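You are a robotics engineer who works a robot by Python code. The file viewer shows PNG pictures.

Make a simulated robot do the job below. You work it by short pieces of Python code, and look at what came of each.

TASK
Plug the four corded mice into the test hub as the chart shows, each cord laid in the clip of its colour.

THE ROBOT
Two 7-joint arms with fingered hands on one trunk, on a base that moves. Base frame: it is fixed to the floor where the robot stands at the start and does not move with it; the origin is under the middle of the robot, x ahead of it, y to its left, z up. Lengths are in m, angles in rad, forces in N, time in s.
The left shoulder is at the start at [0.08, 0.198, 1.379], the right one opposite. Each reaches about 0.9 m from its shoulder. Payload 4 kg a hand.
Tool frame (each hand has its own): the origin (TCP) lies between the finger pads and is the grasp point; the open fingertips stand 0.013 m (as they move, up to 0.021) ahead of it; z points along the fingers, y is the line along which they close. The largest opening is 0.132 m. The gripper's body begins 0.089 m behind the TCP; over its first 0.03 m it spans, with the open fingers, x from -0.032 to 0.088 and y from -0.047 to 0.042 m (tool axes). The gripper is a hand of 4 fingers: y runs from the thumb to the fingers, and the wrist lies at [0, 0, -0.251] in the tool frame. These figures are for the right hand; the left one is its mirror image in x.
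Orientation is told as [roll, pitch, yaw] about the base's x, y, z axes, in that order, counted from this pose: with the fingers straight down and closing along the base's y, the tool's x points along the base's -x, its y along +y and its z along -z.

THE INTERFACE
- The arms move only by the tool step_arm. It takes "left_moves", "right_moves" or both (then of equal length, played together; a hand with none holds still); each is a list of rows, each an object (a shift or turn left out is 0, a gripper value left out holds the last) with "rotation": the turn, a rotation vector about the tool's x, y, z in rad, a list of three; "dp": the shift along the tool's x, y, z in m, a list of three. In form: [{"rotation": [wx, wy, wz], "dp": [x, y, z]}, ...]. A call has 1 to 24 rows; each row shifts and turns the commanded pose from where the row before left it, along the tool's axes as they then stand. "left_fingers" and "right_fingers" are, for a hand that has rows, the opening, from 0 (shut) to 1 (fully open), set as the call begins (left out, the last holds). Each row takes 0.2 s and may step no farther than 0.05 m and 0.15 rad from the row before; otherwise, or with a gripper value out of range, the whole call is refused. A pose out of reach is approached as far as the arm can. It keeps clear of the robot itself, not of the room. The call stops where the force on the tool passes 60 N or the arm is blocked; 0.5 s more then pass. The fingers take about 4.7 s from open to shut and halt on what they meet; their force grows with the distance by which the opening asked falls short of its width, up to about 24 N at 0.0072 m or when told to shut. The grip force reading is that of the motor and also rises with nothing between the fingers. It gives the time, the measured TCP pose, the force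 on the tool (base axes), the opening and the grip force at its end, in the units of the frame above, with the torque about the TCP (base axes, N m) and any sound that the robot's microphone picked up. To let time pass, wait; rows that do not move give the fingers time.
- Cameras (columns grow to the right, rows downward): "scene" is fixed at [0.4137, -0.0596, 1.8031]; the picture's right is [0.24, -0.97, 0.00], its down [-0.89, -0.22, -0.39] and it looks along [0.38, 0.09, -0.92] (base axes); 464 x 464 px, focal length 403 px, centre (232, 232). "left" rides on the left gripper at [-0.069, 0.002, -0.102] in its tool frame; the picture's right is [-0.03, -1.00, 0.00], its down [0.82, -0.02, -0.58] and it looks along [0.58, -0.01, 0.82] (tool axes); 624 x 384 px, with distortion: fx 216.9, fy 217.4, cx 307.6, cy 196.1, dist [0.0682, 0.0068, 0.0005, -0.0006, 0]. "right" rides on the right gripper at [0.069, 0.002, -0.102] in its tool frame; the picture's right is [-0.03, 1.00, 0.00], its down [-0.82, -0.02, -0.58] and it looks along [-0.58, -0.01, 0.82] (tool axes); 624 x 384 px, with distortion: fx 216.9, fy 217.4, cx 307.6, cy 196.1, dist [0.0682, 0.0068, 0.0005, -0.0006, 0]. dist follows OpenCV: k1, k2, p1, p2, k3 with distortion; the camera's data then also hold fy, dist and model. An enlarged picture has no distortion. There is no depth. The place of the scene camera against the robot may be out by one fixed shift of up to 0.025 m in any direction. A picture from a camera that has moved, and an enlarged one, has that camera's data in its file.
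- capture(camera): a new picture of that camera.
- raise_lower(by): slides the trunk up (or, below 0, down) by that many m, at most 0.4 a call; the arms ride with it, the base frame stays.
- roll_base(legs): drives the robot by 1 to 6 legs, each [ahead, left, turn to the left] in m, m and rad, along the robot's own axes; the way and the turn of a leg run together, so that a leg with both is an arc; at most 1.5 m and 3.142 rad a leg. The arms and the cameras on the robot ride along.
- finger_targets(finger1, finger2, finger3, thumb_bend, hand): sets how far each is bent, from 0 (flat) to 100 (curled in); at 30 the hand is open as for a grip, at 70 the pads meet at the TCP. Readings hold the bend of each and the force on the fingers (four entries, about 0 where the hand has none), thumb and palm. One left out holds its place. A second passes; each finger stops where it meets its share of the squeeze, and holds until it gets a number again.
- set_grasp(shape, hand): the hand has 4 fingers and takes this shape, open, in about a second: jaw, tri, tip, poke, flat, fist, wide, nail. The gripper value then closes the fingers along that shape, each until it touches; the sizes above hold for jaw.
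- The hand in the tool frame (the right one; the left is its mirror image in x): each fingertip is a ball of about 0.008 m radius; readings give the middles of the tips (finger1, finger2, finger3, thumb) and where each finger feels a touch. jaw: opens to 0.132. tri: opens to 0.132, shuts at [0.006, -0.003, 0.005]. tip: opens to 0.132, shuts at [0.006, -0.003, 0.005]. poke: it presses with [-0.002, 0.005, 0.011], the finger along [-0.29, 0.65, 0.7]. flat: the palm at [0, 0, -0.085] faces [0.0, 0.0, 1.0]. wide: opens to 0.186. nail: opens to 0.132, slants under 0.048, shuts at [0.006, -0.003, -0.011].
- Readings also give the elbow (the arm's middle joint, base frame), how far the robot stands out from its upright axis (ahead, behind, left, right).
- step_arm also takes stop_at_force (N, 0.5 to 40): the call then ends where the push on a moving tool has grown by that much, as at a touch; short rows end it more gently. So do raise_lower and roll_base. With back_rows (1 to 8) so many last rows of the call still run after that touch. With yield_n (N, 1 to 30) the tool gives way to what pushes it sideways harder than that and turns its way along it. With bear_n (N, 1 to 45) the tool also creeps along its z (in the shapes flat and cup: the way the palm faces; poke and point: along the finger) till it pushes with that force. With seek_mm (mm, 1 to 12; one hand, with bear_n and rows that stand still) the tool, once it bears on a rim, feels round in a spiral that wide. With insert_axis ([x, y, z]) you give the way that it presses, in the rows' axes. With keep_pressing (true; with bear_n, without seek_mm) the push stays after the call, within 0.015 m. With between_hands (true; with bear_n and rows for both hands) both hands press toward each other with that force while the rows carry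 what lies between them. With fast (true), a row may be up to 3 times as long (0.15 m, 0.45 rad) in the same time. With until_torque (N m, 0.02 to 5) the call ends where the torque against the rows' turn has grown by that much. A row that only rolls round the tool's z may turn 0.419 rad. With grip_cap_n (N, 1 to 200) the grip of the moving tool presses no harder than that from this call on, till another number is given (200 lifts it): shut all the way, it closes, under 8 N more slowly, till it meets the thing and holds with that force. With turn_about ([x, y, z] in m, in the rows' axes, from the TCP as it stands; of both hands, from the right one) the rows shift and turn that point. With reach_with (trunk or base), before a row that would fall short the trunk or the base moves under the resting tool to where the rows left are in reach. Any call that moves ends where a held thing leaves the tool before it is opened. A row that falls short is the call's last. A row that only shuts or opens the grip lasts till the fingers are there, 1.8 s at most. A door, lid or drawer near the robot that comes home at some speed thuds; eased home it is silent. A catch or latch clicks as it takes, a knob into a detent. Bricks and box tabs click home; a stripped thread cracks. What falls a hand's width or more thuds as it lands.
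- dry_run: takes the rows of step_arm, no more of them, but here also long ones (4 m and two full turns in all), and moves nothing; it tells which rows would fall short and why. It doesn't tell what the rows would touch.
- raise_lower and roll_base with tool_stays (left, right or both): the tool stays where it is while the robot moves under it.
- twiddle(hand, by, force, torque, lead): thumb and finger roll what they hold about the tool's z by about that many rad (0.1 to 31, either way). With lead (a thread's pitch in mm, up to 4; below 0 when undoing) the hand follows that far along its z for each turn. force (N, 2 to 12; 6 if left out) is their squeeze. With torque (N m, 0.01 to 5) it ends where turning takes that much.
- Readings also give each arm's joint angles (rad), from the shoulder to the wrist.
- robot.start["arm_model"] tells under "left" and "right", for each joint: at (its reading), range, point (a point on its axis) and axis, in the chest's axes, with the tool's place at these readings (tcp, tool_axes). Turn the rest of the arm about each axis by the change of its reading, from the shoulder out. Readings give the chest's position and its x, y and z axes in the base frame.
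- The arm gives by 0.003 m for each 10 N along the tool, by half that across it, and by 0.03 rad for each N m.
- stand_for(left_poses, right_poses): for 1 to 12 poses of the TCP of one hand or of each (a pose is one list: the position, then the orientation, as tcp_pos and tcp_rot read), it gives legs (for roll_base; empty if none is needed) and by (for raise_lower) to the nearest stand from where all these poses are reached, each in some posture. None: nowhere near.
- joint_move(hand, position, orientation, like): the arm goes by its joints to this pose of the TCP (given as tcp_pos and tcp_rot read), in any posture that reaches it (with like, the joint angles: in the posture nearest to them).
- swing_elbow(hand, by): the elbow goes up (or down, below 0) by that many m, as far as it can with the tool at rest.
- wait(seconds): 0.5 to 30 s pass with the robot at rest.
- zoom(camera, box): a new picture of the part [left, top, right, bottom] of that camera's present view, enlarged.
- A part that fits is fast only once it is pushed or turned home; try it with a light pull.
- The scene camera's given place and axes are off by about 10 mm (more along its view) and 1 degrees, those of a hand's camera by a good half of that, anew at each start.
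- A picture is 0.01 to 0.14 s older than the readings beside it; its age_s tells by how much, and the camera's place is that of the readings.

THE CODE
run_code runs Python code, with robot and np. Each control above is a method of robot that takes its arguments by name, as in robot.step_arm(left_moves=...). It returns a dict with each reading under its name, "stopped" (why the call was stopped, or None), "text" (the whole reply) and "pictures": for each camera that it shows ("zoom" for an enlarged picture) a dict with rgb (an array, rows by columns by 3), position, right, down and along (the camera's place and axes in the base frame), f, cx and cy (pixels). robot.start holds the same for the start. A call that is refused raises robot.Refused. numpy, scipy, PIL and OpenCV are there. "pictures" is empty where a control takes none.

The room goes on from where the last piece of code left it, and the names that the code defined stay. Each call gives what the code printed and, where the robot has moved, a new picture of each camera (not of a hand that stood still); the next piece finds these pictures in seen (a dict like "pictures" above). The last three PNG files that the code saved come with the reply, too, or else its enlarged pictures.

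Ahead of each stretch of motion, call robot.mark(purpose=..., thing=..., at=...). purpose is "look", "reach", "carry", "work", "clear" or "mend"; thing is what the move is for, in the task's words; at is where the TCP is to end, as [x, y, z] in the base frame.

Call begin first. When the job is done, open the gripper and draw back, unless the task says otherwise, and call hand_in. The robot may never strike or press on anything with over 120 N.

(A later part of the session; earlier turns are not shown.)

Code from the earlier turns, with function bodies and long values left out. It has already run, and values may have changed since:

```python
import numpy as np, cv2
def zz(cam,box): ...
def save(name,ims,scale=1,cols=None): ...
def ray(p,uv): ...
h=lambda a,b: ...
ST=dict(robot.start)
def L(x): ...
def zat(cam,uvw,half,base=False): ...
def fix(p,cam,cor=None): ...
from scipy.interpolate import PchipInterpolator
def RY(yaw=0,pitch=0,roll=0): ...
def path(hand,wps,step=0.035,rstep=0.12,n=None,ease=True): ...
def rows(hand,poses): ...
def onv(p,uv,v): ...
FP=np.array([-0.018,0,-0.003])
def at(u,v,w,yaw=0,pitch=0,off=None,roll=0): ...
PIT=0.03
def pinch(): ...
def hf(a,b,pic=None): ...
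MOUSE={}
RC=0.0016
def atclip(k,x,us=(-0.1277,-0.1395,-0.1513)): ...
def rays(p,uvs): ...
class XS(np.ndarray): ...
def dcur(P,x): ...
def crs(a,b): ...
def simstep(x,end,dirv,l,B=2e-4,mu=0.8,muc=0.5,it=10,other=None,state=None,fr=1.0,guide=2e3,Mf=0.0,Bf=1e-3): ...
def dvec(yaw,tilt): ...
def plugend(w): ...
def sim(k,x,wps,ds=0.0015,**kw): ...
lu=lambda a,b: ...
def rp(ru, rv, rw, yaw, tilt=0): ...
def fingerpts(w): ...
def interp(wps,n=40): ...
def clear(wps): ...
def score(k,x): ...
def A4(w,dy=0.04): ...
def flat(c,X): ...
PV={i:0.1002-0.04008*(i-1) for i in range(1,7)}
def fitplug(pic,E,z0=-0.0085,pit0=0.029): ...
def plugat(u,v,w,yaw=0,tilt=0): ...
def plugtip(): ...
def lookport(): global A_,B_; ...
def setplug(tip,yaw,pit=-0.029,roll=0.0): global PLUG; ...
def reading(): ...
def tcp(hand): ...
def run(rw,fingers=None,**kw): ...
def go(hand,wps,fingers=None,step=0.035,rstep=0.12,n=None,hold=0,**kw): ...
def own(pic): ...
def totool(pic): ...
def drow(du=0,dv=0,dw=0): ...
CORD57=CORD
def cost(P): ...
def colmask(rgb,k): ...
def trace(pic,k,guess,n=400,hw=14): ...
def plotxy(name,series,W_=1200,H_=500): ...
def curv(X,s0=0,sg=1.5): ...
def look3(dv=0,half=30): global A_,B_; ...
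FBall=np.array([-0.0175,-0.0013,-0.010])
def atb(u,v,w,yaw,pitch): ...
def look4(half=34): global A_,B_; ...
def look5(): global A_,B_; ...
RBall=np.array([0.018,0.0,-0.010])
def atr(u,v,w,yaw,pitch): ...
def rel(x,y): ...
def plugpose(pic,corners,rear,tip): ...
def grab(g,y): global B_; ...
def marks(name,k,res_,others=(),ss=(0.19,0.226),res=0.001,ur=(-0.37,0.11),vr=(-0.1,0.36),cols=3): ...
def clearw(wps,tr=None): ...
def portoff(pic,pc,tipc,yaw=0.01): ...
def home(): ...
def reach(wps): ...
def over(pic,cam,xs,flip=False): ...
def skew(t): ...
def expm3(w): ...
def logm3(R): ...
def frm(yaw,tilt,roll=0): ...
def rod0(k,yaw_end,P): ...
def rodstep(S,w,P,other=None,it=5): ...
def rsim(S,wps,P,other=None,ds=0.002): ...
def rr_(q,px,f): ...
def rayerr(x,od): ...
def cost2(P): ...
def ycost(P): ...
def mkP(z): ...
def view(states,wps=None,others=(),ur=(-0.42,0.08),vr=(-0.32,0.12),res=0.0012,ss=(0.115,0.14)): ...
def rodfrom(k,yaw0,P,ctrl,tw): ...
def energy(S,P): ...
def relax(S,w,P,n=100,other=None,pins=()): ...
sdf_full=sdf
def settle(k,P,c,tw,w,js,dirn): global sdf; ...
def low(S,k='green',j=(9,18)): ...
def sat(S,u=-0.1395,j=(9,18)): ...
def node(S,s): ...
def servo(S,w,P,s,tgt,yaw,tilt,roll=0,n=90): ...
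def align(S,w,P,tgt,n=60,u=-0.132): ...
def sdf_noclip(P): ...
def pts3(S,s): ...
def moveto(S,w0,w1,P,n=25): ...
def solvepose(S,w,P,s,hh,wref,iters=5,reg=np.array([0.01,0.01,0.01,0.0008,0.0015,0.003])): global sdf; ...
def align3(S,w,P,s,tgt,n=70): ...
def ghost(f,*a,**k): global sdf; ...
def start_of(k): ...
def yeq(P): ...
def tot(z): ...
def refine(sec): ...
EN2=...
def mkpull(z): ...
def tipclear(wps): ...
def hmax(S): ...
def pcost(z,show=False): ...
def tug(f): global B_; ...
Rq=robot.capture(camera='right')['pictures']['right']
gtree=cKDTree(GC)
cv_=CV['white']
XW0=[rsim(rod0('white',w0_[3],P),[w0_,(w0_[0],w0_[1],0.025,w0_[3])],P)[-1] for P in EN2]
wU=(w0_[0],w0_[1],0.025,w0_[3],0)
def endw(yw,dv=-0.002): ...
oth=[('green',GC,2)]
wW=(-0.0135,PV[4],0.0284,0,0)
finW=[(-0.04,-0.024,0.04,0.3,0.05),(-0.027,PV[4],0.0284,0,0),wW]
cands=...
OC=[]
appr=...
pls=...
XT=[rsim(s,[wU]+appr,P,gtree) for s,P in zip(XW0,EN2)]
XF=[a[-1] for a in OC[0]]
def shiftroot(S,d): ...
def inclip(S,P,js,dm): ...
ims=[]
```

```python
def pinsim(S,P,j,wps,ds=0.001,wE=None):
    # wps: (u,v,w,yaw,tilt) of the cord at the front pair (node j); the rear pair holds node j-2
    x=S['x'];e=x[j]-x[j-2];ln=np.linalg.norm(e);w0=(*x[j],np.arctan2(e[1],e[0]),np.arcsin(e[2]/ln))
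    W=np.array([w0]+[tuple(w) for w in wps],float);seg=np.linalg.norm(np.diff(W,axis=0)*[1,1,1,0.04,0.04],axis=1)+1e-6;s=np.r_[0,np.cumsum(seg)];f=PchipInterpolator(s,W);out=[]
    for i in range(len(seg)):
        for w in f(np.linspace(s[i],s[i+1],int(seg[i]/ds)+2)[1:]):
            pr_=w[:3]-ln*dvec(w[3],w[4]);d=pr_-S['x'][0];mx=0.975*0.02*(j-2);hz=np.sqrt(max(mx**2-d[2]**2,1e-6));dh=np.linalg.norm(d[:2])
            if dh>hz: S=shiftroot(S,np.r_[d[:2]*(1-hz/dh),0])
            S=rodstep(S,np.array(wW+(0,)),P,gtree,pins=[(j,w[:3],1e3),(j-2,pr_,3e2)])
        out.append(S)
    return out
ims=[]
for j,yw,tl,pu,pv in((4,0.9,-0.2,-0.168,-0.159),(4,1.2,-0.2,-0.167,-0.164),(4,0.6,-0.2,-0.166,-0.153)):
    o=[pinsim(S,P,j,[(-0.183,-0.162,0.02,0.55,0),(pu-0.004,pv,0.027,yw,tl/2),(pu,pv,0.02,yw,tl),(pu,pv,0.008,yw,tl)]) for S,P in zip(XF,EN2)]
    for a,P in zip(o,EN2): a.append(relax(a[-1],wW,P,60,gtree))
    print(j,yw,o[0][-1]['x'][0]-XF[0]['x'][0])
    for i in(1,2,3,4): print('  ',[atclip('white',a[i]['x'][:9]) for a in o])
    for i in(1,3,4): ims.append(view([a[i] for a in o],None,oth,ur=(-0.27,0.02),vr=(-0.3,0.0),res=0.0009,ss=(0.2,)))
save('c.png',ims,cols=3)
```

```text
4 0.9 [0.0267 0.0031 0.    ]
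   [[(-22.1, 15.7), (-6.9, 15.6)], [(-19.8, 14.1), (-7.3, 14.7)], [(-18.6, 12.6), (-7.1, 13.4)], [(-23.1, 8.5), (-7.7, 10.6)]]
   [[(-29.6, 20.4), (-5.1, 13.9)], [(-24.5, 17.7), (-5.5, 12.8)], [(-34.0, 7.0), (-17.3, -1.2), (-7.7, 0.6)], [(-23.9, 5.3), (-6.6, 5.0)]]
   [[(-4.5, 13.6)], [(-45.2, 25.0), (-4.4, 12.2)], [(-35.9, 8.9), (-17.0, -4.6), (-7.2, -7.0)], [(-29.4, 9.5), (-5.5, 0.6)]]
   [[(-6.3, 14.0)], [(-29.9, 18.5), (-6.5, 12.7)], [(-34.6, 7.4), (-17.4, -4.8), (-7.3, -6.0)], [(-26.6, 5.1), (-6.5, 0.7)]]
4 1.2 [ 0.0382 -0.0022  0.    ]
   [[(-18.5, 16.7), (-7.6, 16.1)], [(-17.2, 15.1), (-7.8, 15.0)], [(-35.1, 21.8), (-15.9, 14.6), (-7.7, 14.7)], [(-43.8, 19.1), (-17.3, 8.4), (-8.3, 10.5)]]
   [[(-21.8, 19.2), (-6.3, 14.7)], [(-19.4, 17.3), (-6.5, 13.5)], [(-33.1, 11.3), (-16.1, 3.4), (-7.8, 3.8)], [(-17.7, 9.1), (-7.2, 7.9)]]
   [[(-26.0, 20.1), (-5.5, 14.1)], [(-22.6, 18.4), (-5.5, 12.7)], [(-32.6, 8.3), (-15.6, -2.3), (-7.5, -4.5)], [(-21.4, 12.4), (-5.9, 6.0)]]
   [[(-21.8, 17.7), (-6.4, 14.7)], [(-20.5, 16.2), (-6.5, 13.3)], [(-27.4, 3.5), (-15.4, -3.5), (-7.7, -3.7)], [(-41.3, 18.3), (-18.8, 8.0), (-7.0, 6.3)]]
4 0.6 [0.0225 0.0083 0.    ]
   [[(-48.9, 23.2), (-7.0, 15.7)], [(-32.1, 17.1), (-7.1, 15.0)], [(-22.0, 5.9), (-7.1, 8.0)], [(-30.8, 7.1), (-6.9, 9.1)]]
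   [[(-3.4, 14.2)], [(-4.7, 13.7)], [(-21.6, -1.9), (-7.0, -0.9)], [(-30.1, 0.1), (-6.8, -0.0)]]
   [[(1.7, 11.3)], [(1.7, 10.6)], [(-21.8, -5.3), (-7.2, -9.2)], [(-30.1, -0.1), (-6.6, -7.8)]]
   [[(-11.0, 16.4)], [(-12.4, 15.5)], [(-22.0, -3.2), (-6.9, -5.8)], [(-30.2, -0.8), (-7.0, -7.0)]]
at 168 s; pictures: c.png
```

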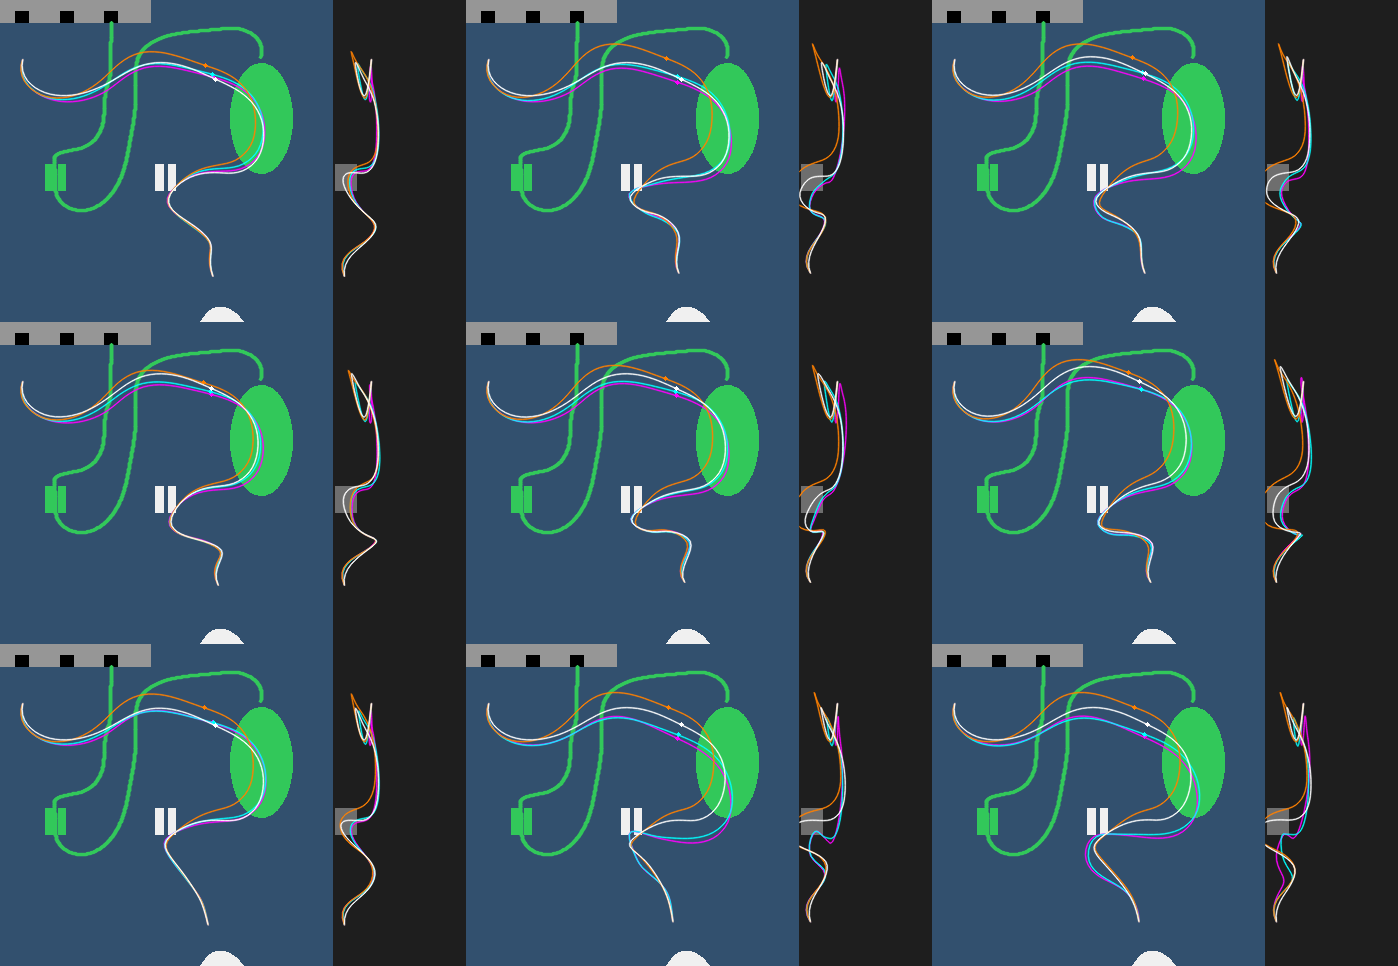

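```python
qt=totool(Rq)
def onx(q,uv,x):
    o,d=ray(q,uv);return o+d*(x-o[0])/d[0]
print('FP',FP,'FBall',FBall,'RBall',RBall)
for hw in(0.009,0.0105):
    print(hw,'held: front',[onx(qt,h(*p),-0.018+hw) for p in[(743,425),(457,435),(776,430),(743,408)]])
    print('   rear',[onx(qt,h(*p),0.018+hw) for p in[(724,277),(443,293),(765,281),(724,267)]])
    print('   open26 front',[onx(qt,h(*p),-0.018+hw) for p in[(776,430),(427,441)]])
p,R=tcp('right');print([R.T@(np.array(t)-p) for t in ST['right_fingertips']] if 'right_fingertips' in ST else [k for k in ST])
Lz=zat('left',[-0.03,-0.06,0.06],30);save('a.png',[Lz['rgb'][::-1,::-1]],scale=2)
Rz=zz('right',[290,170,450,268]);save('b.png',[Rz],scale=2)
```

```text
FP [-0.018  0.    -0.003] FBall [-0.0175 -0.0013 -0.01  ] RBall [ 0.018  0.    -0.01 ]
0.009 held: front [array([-0.009 ,  0.035 , -0.0178]), array([-0.009 , -0.0344, -0.0182]), array([-0.009 ,  0.0421, -0.0199]), array([-0.009 ,  0.0366, -0.0111])]
   rear [array([ 0.027 ,  0.0271, -0.0147]), array([ 0.027 , -0.0281, -0.018 ]), array([ 0.027 ,  0.0343, -0.0178]), array([ 0.027 ,  0.0283, -0.0092])]
   open26 front [array([-0.009 ,  0.0421, -0.0199]), array([-0.009 , -0.0409, -0.02  ])]
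0.0105 held: front [array([-0.0075,  0.0344, -0.0196]), array([-0.0075, -0.0335, -0.02  ]), array([-0.0075,  0.0414, -0.0217]), array([-0.0075,  0.0359, -0.0131])]
   rear [array([ 0.0285,  0.0262, -0.0186]), array([ 0.0285, -0.0265, -0.0217]), array([ 0.0285,  0.033 , -0.0215]), array([ 0.0285,  0.0272, -0.0133])]
   open26 front [array([-0.0075,  0.0414, -0.0217]), array([-0.0075, -0.0399, -0.0217])]
[array([ 0.7706, -0.1253,  0.9069]), array([ 0.8039, -0.1409,  0.9075]), array([ 0.7865, -0.1787,  0.9071]), array([ 0.7526, -0.164 ,  0.9057])]
at 168 s; pictures: a.png, b.png
```

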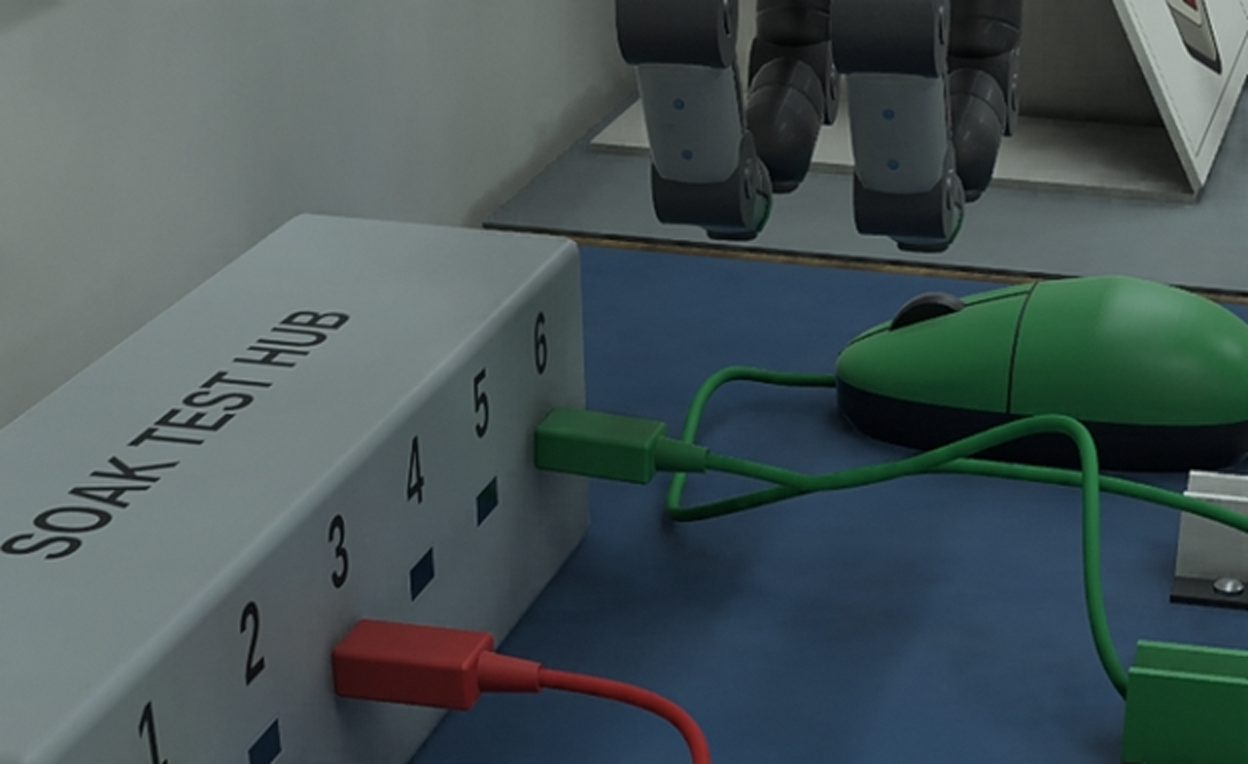

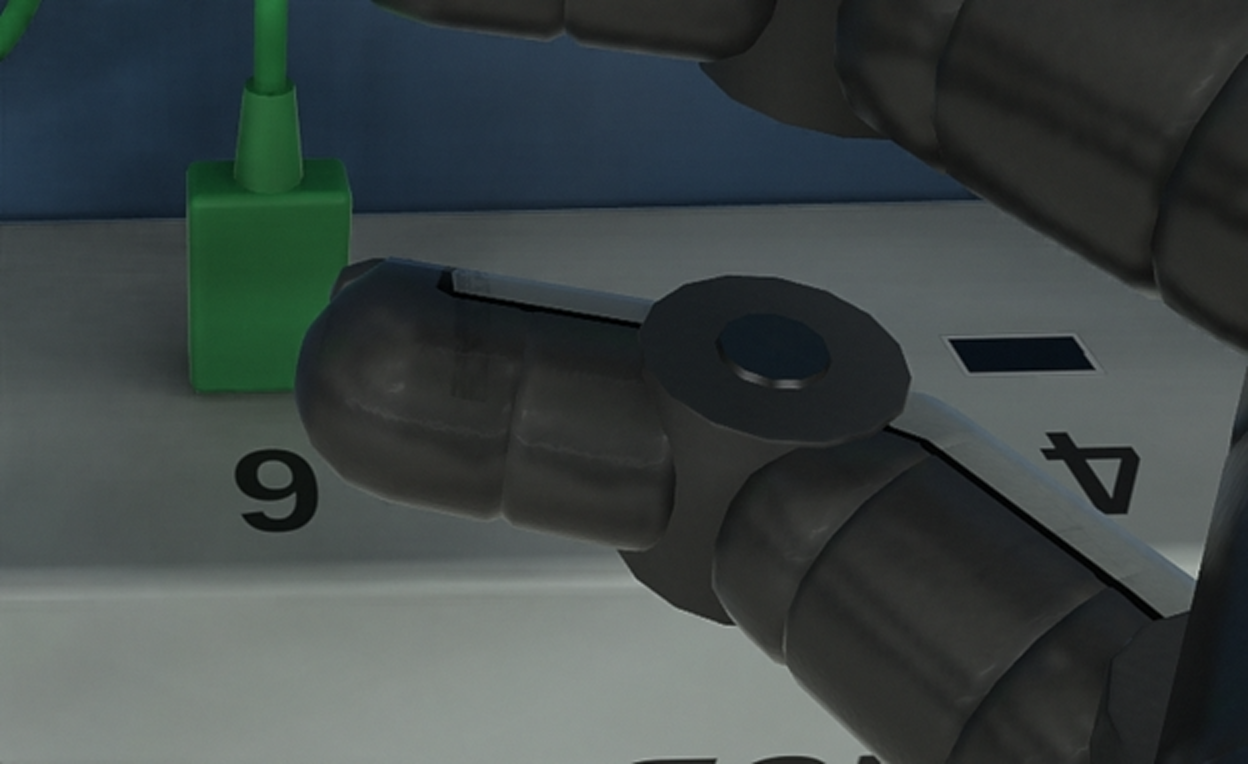

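```python
ql=fix(Lz,'left');pn=pinch();print(ST['right_fingertips'],pn)
print('knuckle',onv(ql,hf(700,225),pn[1]+0.0418),'nail',onv(ql,hf(730,239),pn[1]+0.018))
print('red plug top/bottom (left side)',onv(ql,hf(400,660),0.028),onv(ql,hf(400,701),0.028),'rear',onv(ql,hf(473,690),0.028),'front',onv(ql,hf(334,675),0.028))
def fpts(c,yaw,tilt,roll=0,gap=0.0,pair='rear'):
    # c: the middle between the balls of the holding pair
    pr_=np.array([(0,0,.0085),(0.01,0.0037,.0085),(0.0207,0.0075,.009),(0.027,0.016,.0095),(0.033,0.025,.0095),(0.04,0.035,.0115),(0.037,0.05,.011)])
    o=[(x+(0 if pair=='rear' else -0.036),s*(gap/2+0.008+a),b,r) for x in(0,0.036) for s in(1,-1) for a,b,r in pr_];o=np.array(o)
    return np.array(c)+o[:,:3]@frm(yaw,tilt,roll).T,o[:,3]
def sdf2(P):
    d=sdf_full(P)
    for c,y in MOUSE.values():
        e=P[:,:2]-c;x=e@[np.cos(y),np.sin(y)];z=e@[-np.sin(y),np.cos(y)];rad=np.sqrt(np.maximum(np.abs(x)-0.022,0)**2+z**2)
        d=np.minimum(d,np.sqrt(np.maximum(rad-0.008,0)**2+np.maximum(P[:,2]-0.015,0)**2)-0.021)
    return np.minimum(d,P[:,2]+0.004)
def fclear(c,yaw,tilt,roll=0,gap=0,pair='rear'):
    Q,r_=fpts(c,yaw,tilt,roll,gap,pair);return (sdf2(Q)-r_).min(),(gtree.query(Q)[0]-r_-RC).min()
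for S in XF[:3:2]:
    for a in(0.14,0.15,0.16,0.17,0.18,0.2,0.22):
        p,hd,el=node(S,0.5-a);d=dvec(np.radians(hd),np.radians(el));best=[]
        for yw in np.arange(-1.7,0.3,0.1):
            for tl in(0.2,0.4,0.6,0.8):
                for ro in(-0.3,0,0.3):
                    mis=np.degrees(np.arcsin(abs(d@frm(yw,tl,ro)[:,1])))
                    if mis<40: best.append((round(min(fclear(p,yw,tl,ro,0.012)[0],fclear(p,yw,tl,ro,0)[0]),4),round(yw,1),tl,ro,round(mis)))
        best.sort(reverse=True);print(a,p.round(3),round(hd),round(el),np.array(best[:2]).tolist())
```

```text
[[0.0182, 0.0215, -0.0111], [-0.0185, 0.0208, -0.0107], [-0.018, -0.0208, -0.0109], [0.019, -0.0211, -0.0105]] [-0.0399 -0.1152  0.0751]
knuckle [-0.0383 -0.0734  0.0828] nail [-0.0384 -0.0972  0.0745]
red plug top/bottom (left side) [-0.0112  0.028   0.0363] [-0.0107  0.028   0.0291] rear [-0.0236  0.028   0.0325] front [0.0006 0.028  0.0323]
0.14 [-0.136 -0.178  0.007] 279 19 [[0.003, -1.2, 0.8, 0.0, 11.0], [0.003, -1.3, 0.8, 0.0, 6.0]]
0.15 [-0.136 -0.187  0.011] 268 20 [[0.0035, -0.8, 0.8, -0.3, 35.0], [0.0035, -1.3, 0.8, 0.3, 23.0]]
0.16 [-0.137 -0.197  0.014] 263 21 [[0.0025, -1.7, 0.8, 0.3, 7.0], [0.0021, -1.6, 0.8, 0.3, 12.0]]
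0.17 [-0.137 -0.206  0.018] 267 22 [[0.0025, -1.3, 0.8, 0.3, 23.0], [0.0023, -1.2, 0.8, 0.3, 28.0]]
0.18 [-0.137 -0.215  0.022] 281 25 [[-0.0006, -0.9, 0.8, 0.3, 29.0], [-0.0008, -0.6, 0.8, 0.0, 39.0]]
0.2 [-0.128 -0.231  0.031] 323 23 [[-0.009, -0.7, 0.2, 0.3, 6.0], [-0.0091, 0.2, 0.8, -0.3, 37.0]]
0.22 [-0.11  -0.236  0.037] 357 15 [[-0.0073, 0.2, 0.8, 0.0, 14.0], [-0.0073, 0.2, 0.6, 0.0, 14.0]]
0.14 [-0.135 -0.177  0.008] 282 22 [[0.0033, -1.2, 0.8, 0.0, 9.0], [0.0033, -1.3, 0.8, 0.0, 4.0]]
0.15 [-0.135 -0.187  0.012] 270 24 [[0.0044, -1.5, 0.8, 0.3, 10.0], [0.0044, -1.7, 0.8, 0.3, 1.0]]
0.16 [-0.135 -0.196  0.016] 265 25 [[0.0038, -1.7, 0.8, 0.3, 4.0], [0.0035, -1.6, 0.8, 0.3, 9.0]]
0.17 [-0.135 -0.205  0.02 ] 269 26 [[0.0039, -1.2, 0.8, 0.3, 24.0], [0.0031, -1.3, 0.8, 0.3, 19.0]]
0.18 [-0.135 -0.213  0.025] 286 27 [[-0.0006, -1.0, 0.8, 0.3, 19.0], [-0.0007, -0.4, 0.8, -0.3, 40.0]]
0.2 [-0.123 -0.228  0.033] 329 18 [[-0.0083, -1.2, 0.2, 0.3, 37.0], [-0.0084, 0.2, 0.6, -0.3, 35.0]]
0.22 [-0.104 -0.233  0.037] 359 5 [[-0.0075, 0.2, 0.8, 0.0, 12.0], [-0.0075, 0.2, 0.6, 0.0, 12.0]]
at 168 s; pictures: none, as the robot has not moved
```

```python
cands=[
 [(-0.1,-0.24,0.08,0.4,0.1),(0.0,-0.13,0.14,0.5,0.3),(0.04,0.0,0.17,0.7,0.3),(0.02,0.12,0.15,0.9,0.3),(-0.02,0.05,0.08,0.7,0.1)]+finW,
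 [(-0.1,-0.24,0.08,0.4,0.1),(0.0,-0.13,0.14,0.5,0.3),(0.04,0.0,0.17,0.7,0.3),(0.02,0.12,0.15,0.9,0.3),(0.04,-0.05,0.09,0.7,0.1),(-0.01,-0.06,0.08,0.6,0.1)]+finW,
 [(-0.1,-0.24,0.1,0.3,0.2),(0.0,-0.17,0.2,0.3,0.5),(0.05,-0.1,0.3,0.4,0.6),(0.04,-0.06,0.15,0.5,0.3),(-0.02,-0.03,0.08,0.6,0.1)]+finW,
 [(-0.14,-0.22,0.07,0.6,0.1),(-0.08,-0.12,0.085,0.9,0.1),(-0.05,0.0,0.09,1.1,0.1),(-0.05,0.12,0.09,1.2,0.1),(-0.05,0.02,0.07,0.9,0.1)]+finW,
 [(-0.14,-0.22,0.07,0.3,0.1),(-0.09,-0.14,0.085,0.3,0.1),(-0.05,-0.06,0.08,0.2,0.1)]+finW[1:],
 [(-0.15,-0.24,0.06,0.9,0.1),(-0.12,-0.15,0.07,1.4,0.1),(-0.1,-0.05,0.085,1.4,0.1),(-0.06,0.0,0.07,0.9,0.1)]+finW,
]
ims=[];OC2=[]
for c in cands:
    wps=[wU]+c;o=[rsim(s,wps,P,gtree) for s,P in zip(XW0,EN2)];OC2.append(o)
    for i in (len(c)-5,-1): ims.append(view([a[i] for a in o],wps,oth,ur=(-0.33,0.08),vr=(-0.32,0.08),ss=(0.2,0.35)))
save('c.png',ims,cols=4)
```

```text
at 168 s; pictures: c.png
```

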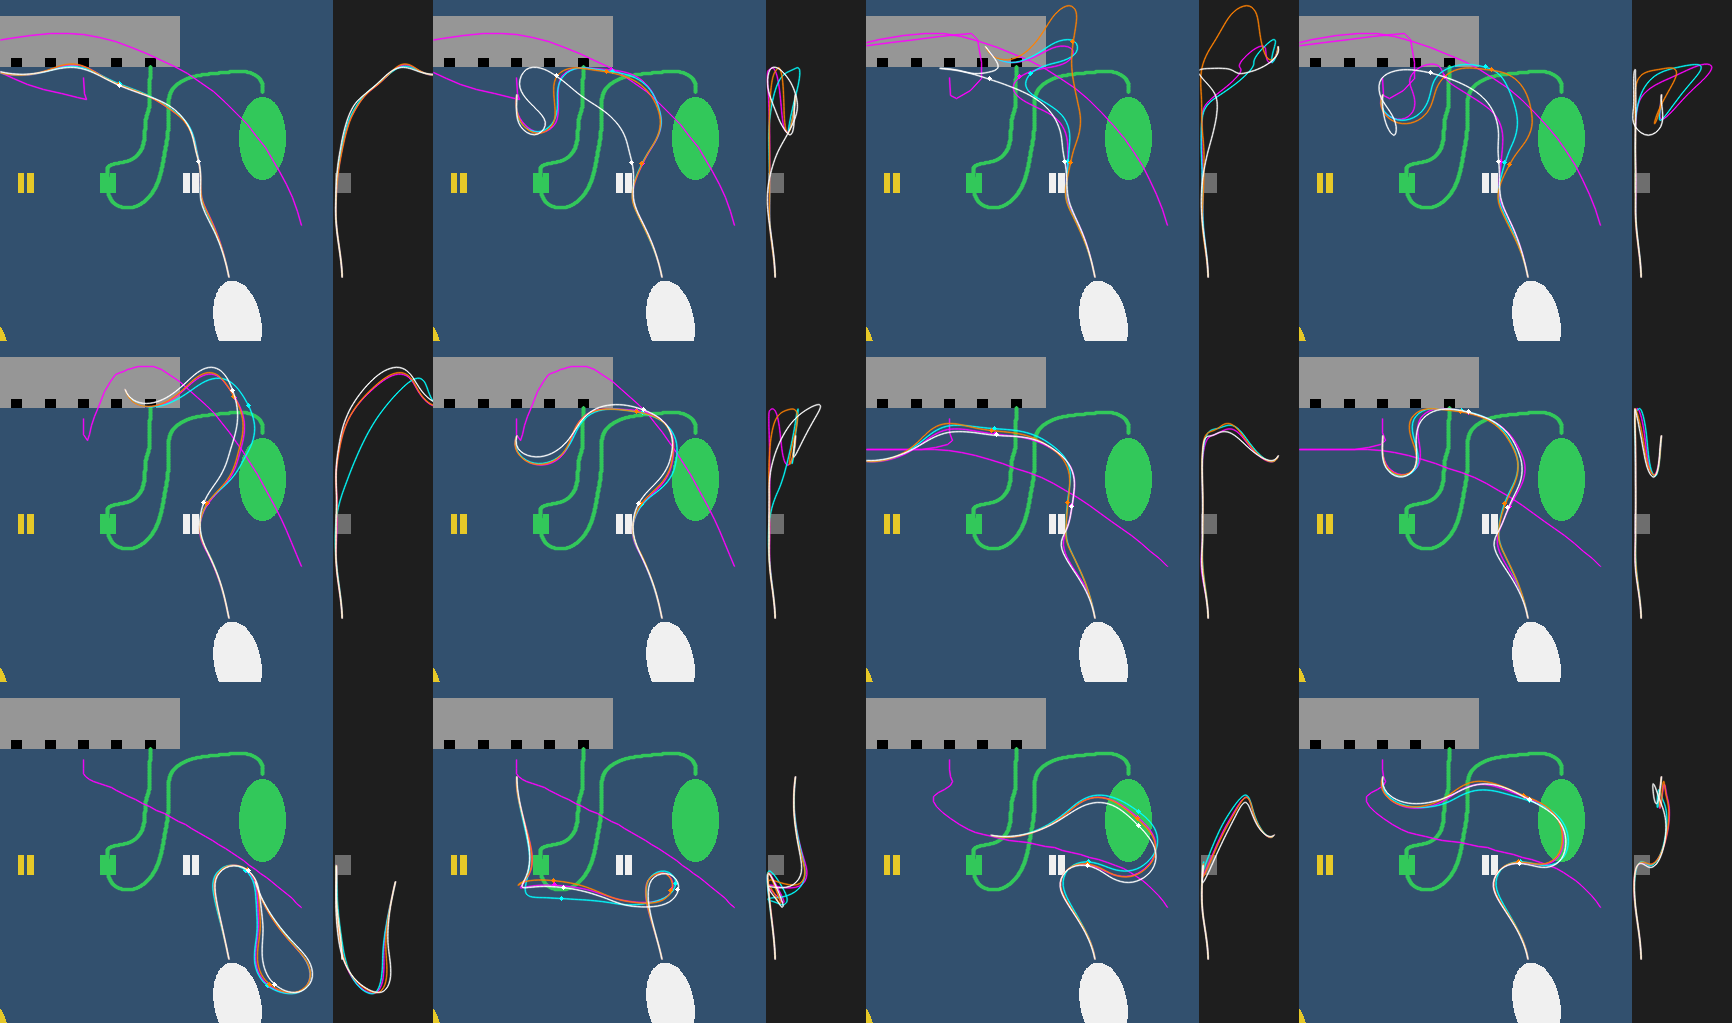

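```python
def wc(S): return atclip('white',S['x'][:10])
def alignw(S,w,P,tgt,n=80,u=-0.1513):
    w=np.array((tuple(w)+(0,0))[:6],float)
    for i in range(n):
        c=atclip('white',S['x'][:10],(u,))
        if c: w[1:3]+=np.clip(np.array([0.3,0.08])*(np.array(tgt)-np.array(c[0]))/1000,-0.002,0.002)
        S=rodstep(S,w,P)
    return S,w
ims=[];AW={}
for nm,c in {'a':[(-0.1,-0.25,0.08,0.3,0.2),(0.0,-0.19,0.18,0.3,0.5),(0.05,-0.1,0.31,0.3,0.7)],'b':[(-0.1,-0.25,0.08,0.4,0.2),(0.0,-0.19,0.18,0.7,0.5),(0.04,-0.1,0.31,0.9,0.7)],'c':[(-0.1,-0.25,0.08,0.3,0.2),(-0.01,-0.19,0.2,0.3,0.5),(0.0,-0.11,0.34,0.3,0.7)]}.items():
    o=[ghost(alignw,rsim(s,[wU]+c,P,gtree)[-1],c[-1],P,(-2,23)) for s,P in zip(XW0,EN2)];AW[nm]=o
    for S,w in o: print(nm,w.round(3),wc(S),S['lam'].round(2),np.linalg.norm(S['x'][-1]-S['x'][0]).round(3))
    ims.append(view([a[0] for a in o],None,oth,ur=(-0.33,0.08),vr=(-0.32,0.04),ss=(0.2,0.35)))
    oo=[rsim(S,[w,w+[0,0,-0.03,0,0,0],w+[0,-0.01,-0.08,0,-0.1,0],(0.03,-0.08,0.14,0.6,0.3),(-0.02,-0.035,0.08,0.6,0.1)]+finW,P,gtree) for (S,w),P in zip(o,EN2)]
    for i in(0,1,2,-1): print('  ',i,[wc(a[i]) for a in oo])
    for i in(1,2,-1): ims.append(view([a[i] for a in oo],None,oth,ur=(-0.33,0.08),vr=(-0.32,0.04),ss=(0.2,0.35)))
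    print(reach(c+[o[0][1][:5]]))
save('c.png',ims,cols=4)
```

```text
a [ 0.05  -0.176  0.337  0.3    0.7    0.   ] [(-5.7, 42.1), (-1.9, 30.8), (-1.9, 22.8)] [-0.15 -0.01 -0.51] 0.429
a [ 0.05  -0.157  0.343  0.3    0.7    0.   ] [(-3.8, 43.5), (-1.2, 31.1), (-2.0, 22.5)] [-0.16 -0.03 -0.54] 0.434
a [ 0.05  -0.169  0.339  0.3    0.7    0.   ] [(-4.6, 42.3), (-1.5, 31.0), (-1.9, 22.8)] [-0.16 -0.02 -0.53] 0.431
a [ 0.05  -0.161  0.349  0.3    0.7    0.   ] [(-1.6, 41.6), (-0.4, 30.7), (-2.0, 22.7)] [-0.15 -0.03 -0.51] 0.438
   0 [[(-2.4, 18.2), (0.2, 10.9), (-0.0, 6.0)], [(-1.8, 25.2), (0.5, 16.6), (-0.1, 10.7)], [(-2.0, 17.8), (0.2, 10.5), (-0.5, 5.5)], [(-0.1, 23.7), (1.0, 16.5), (-0.3, 11.1)]]
   1 [[(-2.6, 17.8), (0.2, 11.3), (0.1, 6.5)], [(-2.1, 17.3), (0.3, 10.3), (-0.0, 5.6)], [(-2.2, 17.3), (0.3, 10.8), (-0.1, 6.1)], [(-1.7, 16.5), (0.4, 11.1), (-0.1, 6.9)]]
   2 [[(-2.7, 17.4), (0.2, 11.8), (0.3, 7.3)], [(-2.3, 16.8), (0.3, 10.8), (0.2, 6.3)], [(-2.3, 16.7), (0.3, 12.1), (0.2, 8.0)], [(-1.9, 16.0), (0.3, 13.0), (0.3, 9.6)]]
   -1 [[(-2.7, 17.1), (0.1, 12.4), (0.4, 8.3)], [(-2.2, 16.7), (0.3, 10.9), (0.3, 6.5)], [(-2.3, 16.2), (0.3, 13.8), (0.5, 11.0)], [(-2.0, 16.0), (0.3, 13.0), (0.3, 9.7)]]
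[0.0, 0.0, 0.0, 0.0]
b [ 0.04  -0.158  0.326  0.9    0.7    0.   ] [(-6.9, 41.3), (-2.5, 30.8), (-1.9, 22.8)] [-0.13 -0.01 -0.49] 0.418
b [ 0.04  -0.14   0.332  0.9    0.7    0.   ] [(-5.4, 42.5), (-1.9, 31.0), (-2.0, 22.6)] [-0.15 -0.02 -0.51] 0.424
b [ 0.04  -0.153  0.33   0.9    0.7    0.   ] [(-5.9, 42.0), (-2.1, 31.1), (-2.0, 22.8)] [-0.15 -0.01 -0.5 ] 0.421
b [ 0.04  -0.151  0.34   0.9    0.7    0.   ] [(-4.0, 41.9), (-1.4, 31.0), (-2.0, 22.7)] [-0.14 -0.02 -0.5 ] 0.429
   0 [[(-3.5, 21.1), (-0.2, 13.8), (0.1, 8.6)], [(-2.3, 21.4), (0.2, 13.4), (-0.1, 8.0)], [(-2.4, 19.5), (0.2, 12.1), (-0.0, 6.8)], [(-1.7, 24.0), (0.4, 16.4), (-0.1, 10.6)]]
   1 [[(-4.1, 19.8), (-0.3, 13.8), (0.3, 9.2)], [(-2.6, 17.9), (0.2, 11.2), (0.2, 6.5)], [(-2.7, 18.0), (0.1, 11.5), (0.1, 6.6)], [(-2.0, 17.1), (0.3, 10.8), (0.0, 6.1)]]
   2 [[(-4.1, 19.3), (-0.3, 14.2), (0.5, 9.9)], [(-2.8, 17.4), (0.2, 11.5), (0.4, 7.0)], [(-2.6, 16.8), (0.1, 14.0), (0.6, 10.9)], [(-2.1, 16.8), (0.3, 11.5), (0.2, 7.0)]]
   -1 [[(-4.2, 18.8), (-0.4, 15.1), (0.7, 11.6)], [(-2.7, 17.4), (0.2, 11.6), (0.4, 7.1)], [(-2.7, 16.7), (0.1, 14.3), (0.6, 11.5)], [(-2.2, 16.3), (0.2, 12.7), (0.5, 9.0)]]
[0.0, 0.0, 0.0, 0.0]
c [ 0.    -0.178  0.362  0.3    0.7    0.   ] [(-9.6, 53.6), (-2.6, 33.8), (-1.9, 23.0)] [-0.1  -0.01 -0.53] 0.417
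c [ 0.    -0.156  0.367  0.3    0.7    0.   ] [(-6.3, 55.5), (-1.6, 34.2), (-2.0, 22.8)] [-0.11 -0.03 -0.55] 0.423
c [ 0.    -0.173  0.363  0.3    0.7    0.   ] [(-9.4, 53.4), (-2.6, 33.8), (-1.9, 23.0)] [-0.11 -0.02 -0.54] 0.418
c [ 0.    -0.169  0.37   0.3    0.7    0.   ] [(-6.0, 51.5), (-1.5, 33.5), (-1.9, 22.9)] [-0.1  -0.02 -0.52] 0.424
   0 [[(-5.1, 25.9), (-0.3, 13.2), (0.1, 6.3)], [(-2.8, 24.6), (-0.2, 11.9), (-1.0, 5.1)], [(-4.9, 25.5), (-0.2, 13.2), (0.0, 6.3)], [(-2.2, 20.9), (0.1, 10.7), (-0.8, 4.8)]]
   1 [[(-6.7, 24.8), (-0.4, 13.4), (0.3, 6.8)], [(-3.5, 19.8), (0.2, 9.9), (-0.1, 4.1)], [(-6.4, 24.3), (-0.4, 13.4), (0.3, 6.9)], [(-2.5, 18.2), (0.3, 9.8), (-0.2, 4.4)]]
   2 [[(-5.6, 20.5), (-0.5, 13.7), (0.6, 8.1)], [(-3.3, 18.1), (0.2, 10.5), (0.2, 5.0)], [(-5.1, 19.9), (-0.4, 14.0), (0.6, 8.8)], [(-2.4, 17.2), (0.3, 10.9), (0.1, 5.8)]]
   -1 [[(-5.7, 20.2), (-0.5, 13.8), (0.7, 8.2)], [(-3.3, 17.9), (0.2, 10.5), (0.2, 5.1)], [(-4.5, 18.6), (-0.5, 15.7), (0.8, 12.2)], [(-2.3, 16.8), (0.2, 12.0), (0.4, 7.5)]]
[0.0, 0.0, 0.0, 0.0]
at 168 s; pictures: c.png
```

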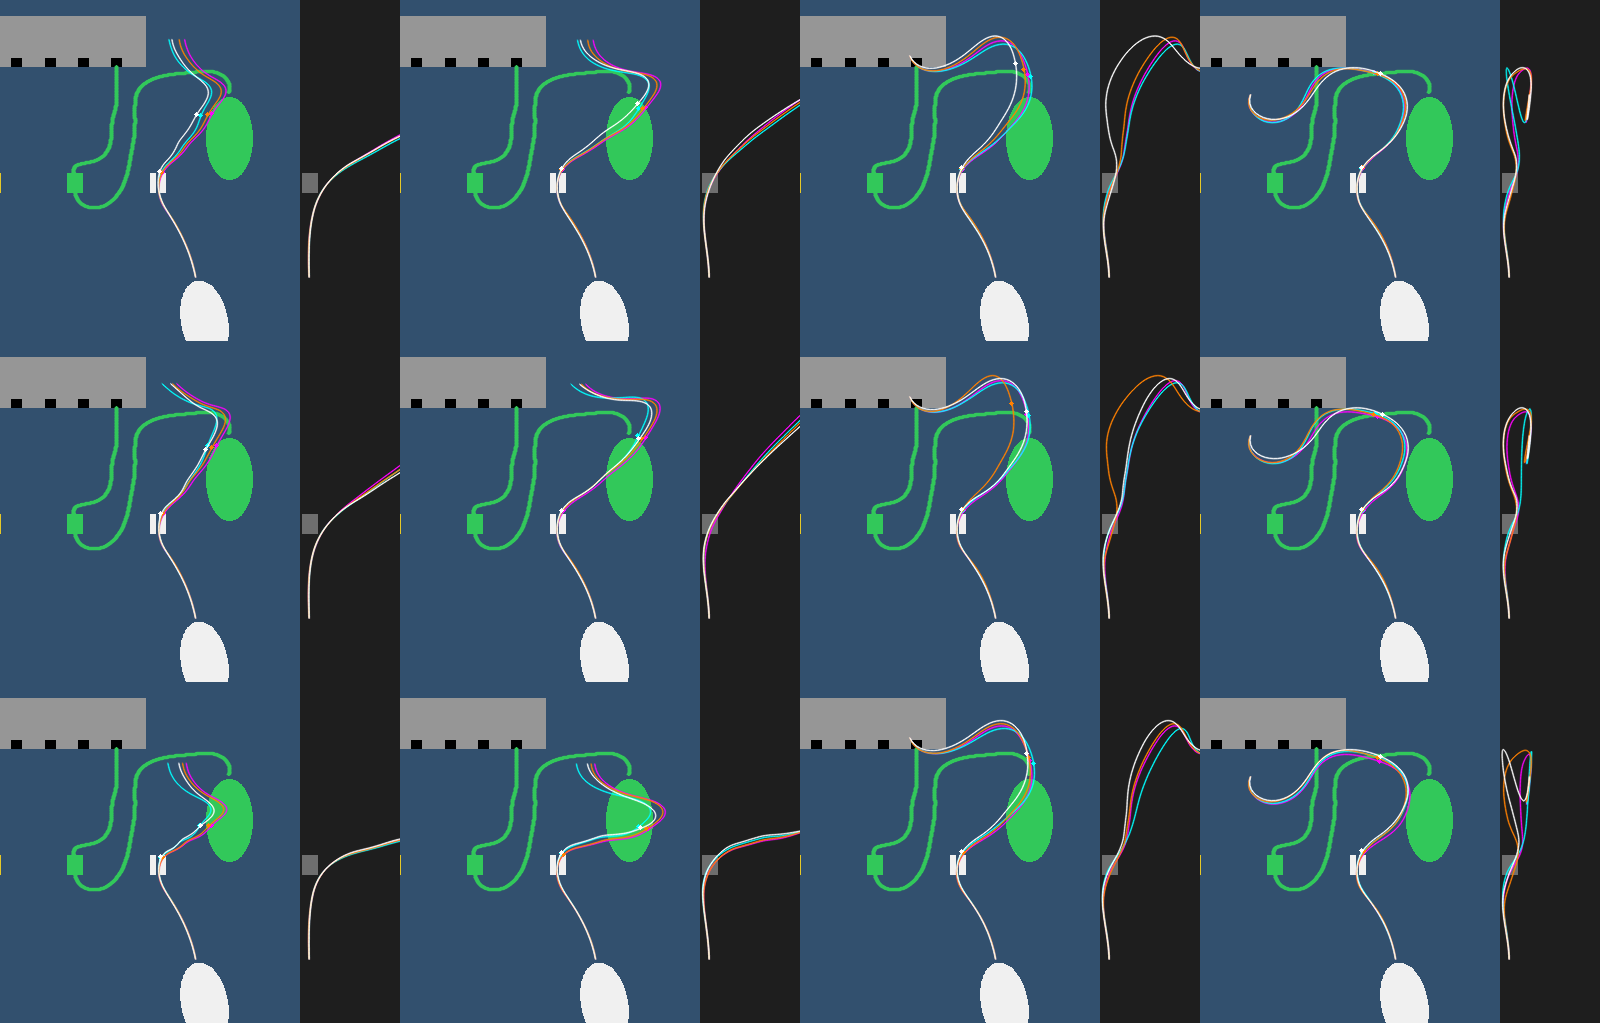

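```python
dn=[[(0.055,-0.1,0.27,0.5,0.6),(0.055,-0.03,0.2,0.7,0.4),(0.04,0.02,0.12,0.8,0.2),(-0.02,-0.005,0.08,0.7,0.1)],
[(0.055,-0.08,0.28,0.6,0.6),(0.05,0.0,0.22,0.9,0.4),(0.02,0.06,0.14,1.1,0.2),(-0.035,0.01,0.08,0.9,0.1)],
[(0.05,-0.08,0.28,0.6,0.6),(0.02,0.02,0.21,1.0,0.4),(-0.04,0.07,0.13,1.3,0.2),(-0.055,0.015,0.075,1.0,0.1)],
[(0.05,-0.1,0.27,0.6,0.6),(0.02,-0.03,0.2,1.0,0.4),(-0.03,0.01,0.13,1.2,0.2),(-0.05,-0.005,0.075,0.9,0.1)]]
ims=[];OD=[]
for c in dn:
    oo=[rsim(S,[w,w+[0,0.005,-0.025,0,0,0]]+c+finW,P,gtree) for (S,w),P in zip(AW['a'],EN2)];OD.append(oo)
    for i in(1,2,3,-1): print('  ',i,[wc(a[i]) for a in oo])
    for i in(2,3,4,-1): ims.append(view([a[i] for a in oo],None,oth,ur=(-0.27,0.08),vr=(-0.28,0.06),ss=(0.2,0.35)))
    print(reach(c))
save('c.png',ims,cols=4)
```

```text
1 [[(-1.7, 24.1), (0.6, 18.7), (0.5, 14.2)], [(-1.8, 24.6), (0.5, 18.5), (0.2, 13.7)], [(-1.1, 15.9), (0.6, 9.8), (-0.4, 5.4)], [(0.1, 21.7), (1.1, 17.5), (-0.1, 13.7)]]
   2 [[(-1.1, 18.3), (0.9, 16.7), (0.5, 14.6)], [(-1.8, 20.1), (0.5, 16.9), (0.3, 14.0)], [(-0.8, 11.1), (0.7, 8.7), (-0.2, 6.5)], [(0.6, 16.6), (1.3, 15.9), (0.0, 14.3)]]
   3 [[(-1.2, 16.6), (0.9, 16.0), (0.5, 14.8)], [(-1.7, 16.9), (0.6, 15.8), (0.3, 14.4)], [(-0.7, 8.9), (0.7, 8.2), (-0.2, 7.2)], [(-0.2, 15.5), (1.1, 15.6), (0.2, 14.6)]]
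   -1 [[(-2.4, 16.2), (1.0, 16.6), (1.5, 16.1)], [(-2.6, 16.6), (0.8, 16.6), (1.3, 15.9)], [(-1.2, 8.5), (0.8, 8.3), (0.1, 7.6)], [(-1.2, 15.1), (0.9, 15.5), (0.6, 14.8)]]
[0.0, 0.0, 0.0, 0.0]
   1 [[(-0.2, 25.5), (1.3, 19.3), (0.4, 14.3)], [(-0.2, 25.9), (1.1, 19.1), (0.1, 13.8)], [(-0.5, 13.0), (0.6, 7.2), (-0.7, 3.5)], [(0.7, 21.9), (1.2, 16.4), (-0.4, 11.7)]]
   2 [[(1.4, 21.0), (1.9, 17.7), (0.4, 14.6)], [(0.7, 22.3), (1.4, 17.8), (0.2, 14.1)], [(0.2, 9.1), (0.7, 5.7), (-0.8, 3.3)], [(1.3, 18.8), (1.4, 16.0), (-0.3, 13.0)]]
   3 [[(1.4, 19.8), (1.9, 17.3), (0.4, 14.7)], [(1.1, 20.0), (1.6, 17.0), (0.2, 14.3)], [(0.4, 6.7), (0.7, 4.3), (-0.8, 2.6)], [(1.1, 18.7), (1.3, 15.9), (-0.3, 13.0)]]
   -1 [[(-3.2, 17.0), (0.8, 17.3), (2.1, 16.9)], [(-3.2, 17.6), (0.0, 15.5), (0.5, 13.5)], [(-1.1, 2.2), (0.8, 1.9), (0.0, 1.7)], [(-1.6, 15.6), (0.5, 14.6), (0.2, 13.0)]]
[0.0, 0.0, 0.0, 0.0]
   1 [[(-0.4, 25.5), (1.2, 19.3), (0.5, 14.3)], [(-0.4, 26.0), (1.0, 19.1), (0.2, 13.8)], [(-0.6, 12.7), (0.6, 6.9), (-0.6, 3.3)], [(0.5, 21.9), (1.2, 16.3), (-0.4, 11.7)]]
   2 [[(1.1, 19.7), (1.8, 17.3), (0.5, 14.7)], [(0.2, 21.6), (1.3, 17.6), (0.2, 14.1)], [(-0.1, 7.8), (0.7, 5.1), (-0.7, 3.1)], [(1.1, 18.1), (1.3, 15.9), (-0.2, 13.2)]]
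   3 [[(-0.3, 18.4), (1.2, 16.8), (0.6, 14.8)], [(-0.2, 19.4), (1.1, 16.8), (0.3, 14.3)], [(-0.4, 4.3), (0.7, 2.8), (-0.5, 1.7)], [(0.5, 18.4), (1.1, 15.8), (-0.2, 12.9)]]
   -1 [[(-3.6, 18.2), (0.1, 16.8), (1.0, 15.1)], [(-4.0, 18.8), (-0.2, 16.6), (0.7, 14.4)], [(-1.1, 3.3), (0.8, 2.4), (-0.1, 1.8)], [(-1.6, 15.7), (0.5, 13.4), (0.1, 11.0)]]
[0.0, 0.0, 0.0, 0.0]
   1 [[(-2.0, 24.1), (0.5, 18.6), (0.4, 14.0)], [(-1.9, 24.7), (0.4, 18.5), (0.2, 13.7)], [(-1.2, 16.1), (0.5, 9.8), (-0.4, 5.4)], [(-0.1, 21.9), (1.1, 17.5), (-0.1, 13.7)]]
   2 [[(-2.4, 18.6), (0.3, 16.7), (0.5, 14.4)], [(-2.8, 20.3), (0.1, 17.0), (0.3, 14.0)], [(-0.9, 12.3), (0.7, 9.2), (-0.2, 6.5)], [(-0.2, 17.0), (1.0, 16.0), (0.1, 14.2)]]
   3 [[(-2.2, 16.5), (0.5, 16.0), (0.7, 14.8)], [(-2.8, 17.5), (0.2, 16.2), (0.5, 14.5)], [(-0.9, 9.6), (0.7, 8.9), (-0.0, 7.7)], [(-0.8, 15.0), (0.8, 15.3), (0.2, 14.4)]]
   -1 [[(-2.5, 16.7), (0.5, 16.1), (0.8, 14.8)], [(-3.2, 17.6), (0.4, 16.7), (1.1, 15.4)], [(-1.2, 9.5), (0.8, 8.9), (0.2, 7.8)], [(-1.2, 15.2), (0.9, 15.4), (0.4, 14.6)]]
[0.0, 0.0, 0.0, 0.0]
at 168 s; pictures: c.png
```

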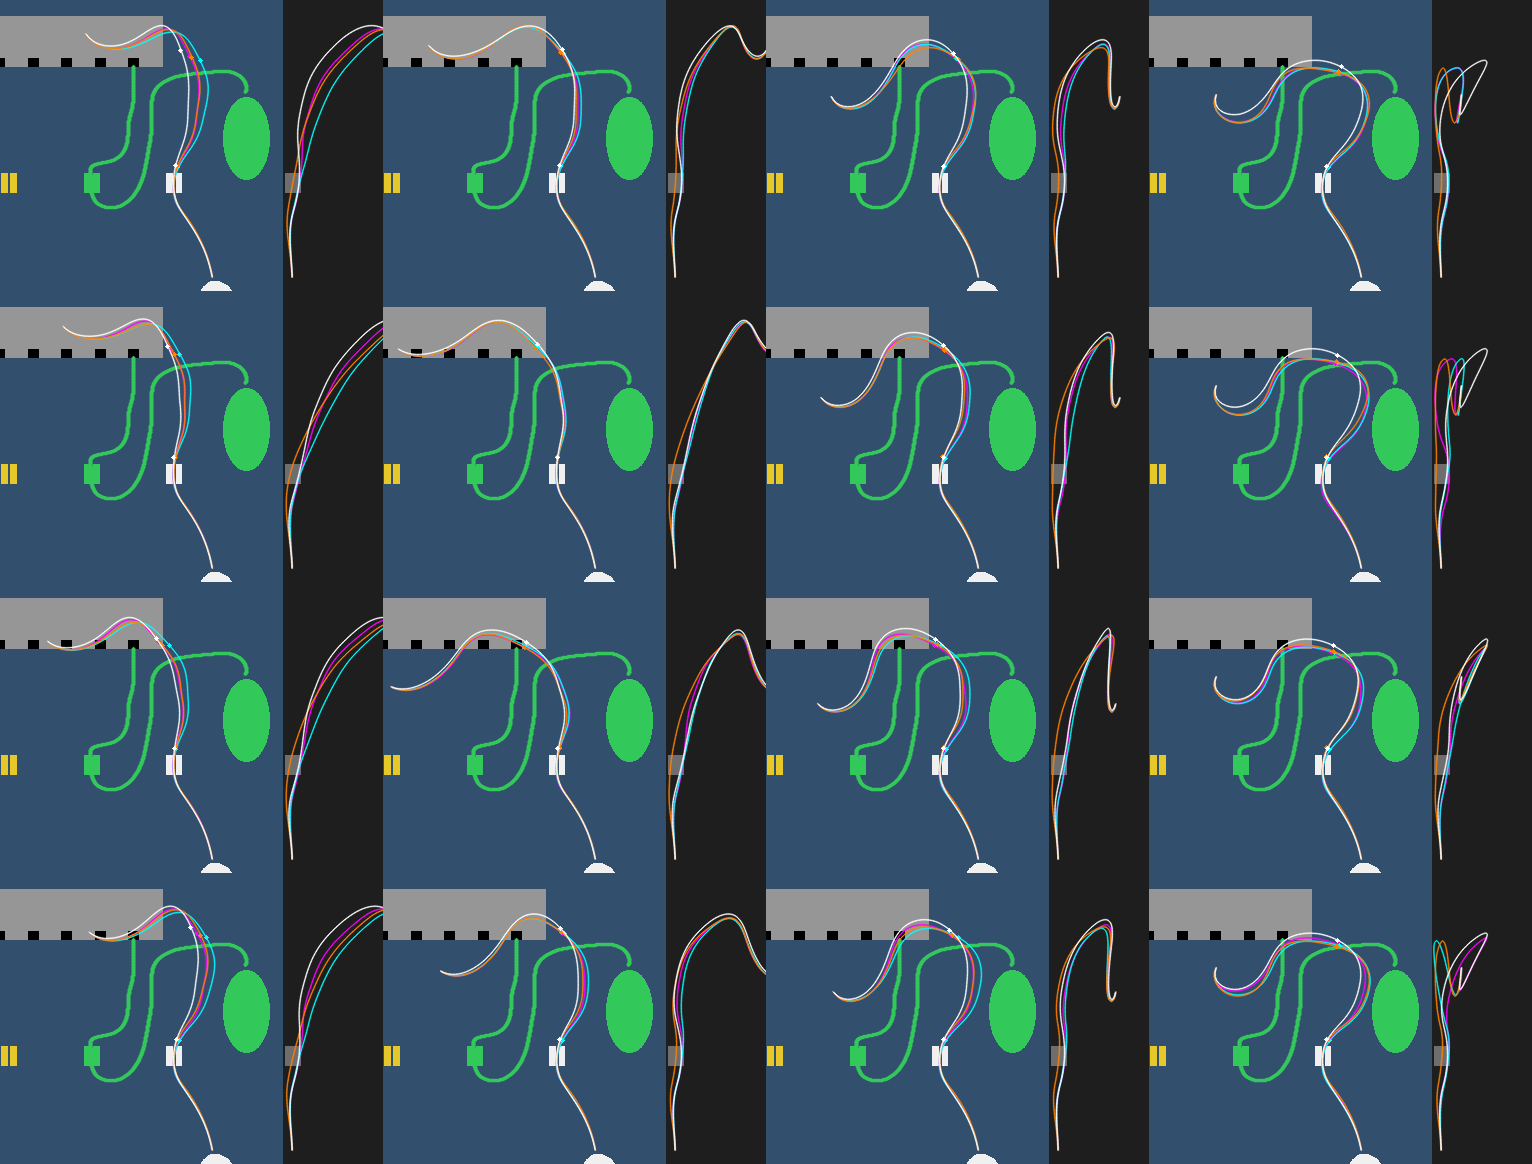

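```python
RO=0.05
print('left tip height per unit', (RY(0.2,PIT,RO)@[0,1,0])[2])
ps=[at(-0.13,-0.23,0.068,0.13,PIT,roll=0.03),at(-0.178,-0.274,0.045,0.19,PIT,roll=RO),at(-0.1895,-0.2815,0.025,0.2,PIT,roll=RO)]
d=robot.dry_run(right_moves=rows('right',path('right',ps+[at(-0.1895,-0.2815,0,0.2,PIT,roll=RO)],0.025)));print(d['text'].splitlines()[0])
if 'every row' in d['text'] and (RY(0.2,PIT,RO)@[0,1,0])[2]>0:
    robot.mark(purpose='reach',thing='white mouse plug',at=L(ps[-1][0]))
    r=go('right',ps,step=0.025,fingers=0.024/0.132)
    A_=zz('right',[200,128,408,256]);save('a.png',[A_],scale=2)
```

```text
left tip height per unit 0.049956680331252896
every row is in reach
planned [-0.2073 -0.2849  0.0225] read-planned [ 0.0003 -0.0001  0.0017]
t 170.9 stopped: None | uvw [-0.2072 -0.285   0.0231] rpy [0.0524 0.0295 0.2007] | F [-0.06 -0.58  0.2 ] | gap 0.0251 grip 0.2 [0.0, 0.0, 0.1, 0.0, 0.0, 0.0]
    right joints allow a turn about the tool's z of: [3.142, -1.745]
at 171 s; pictures: scene, right, a.png
```

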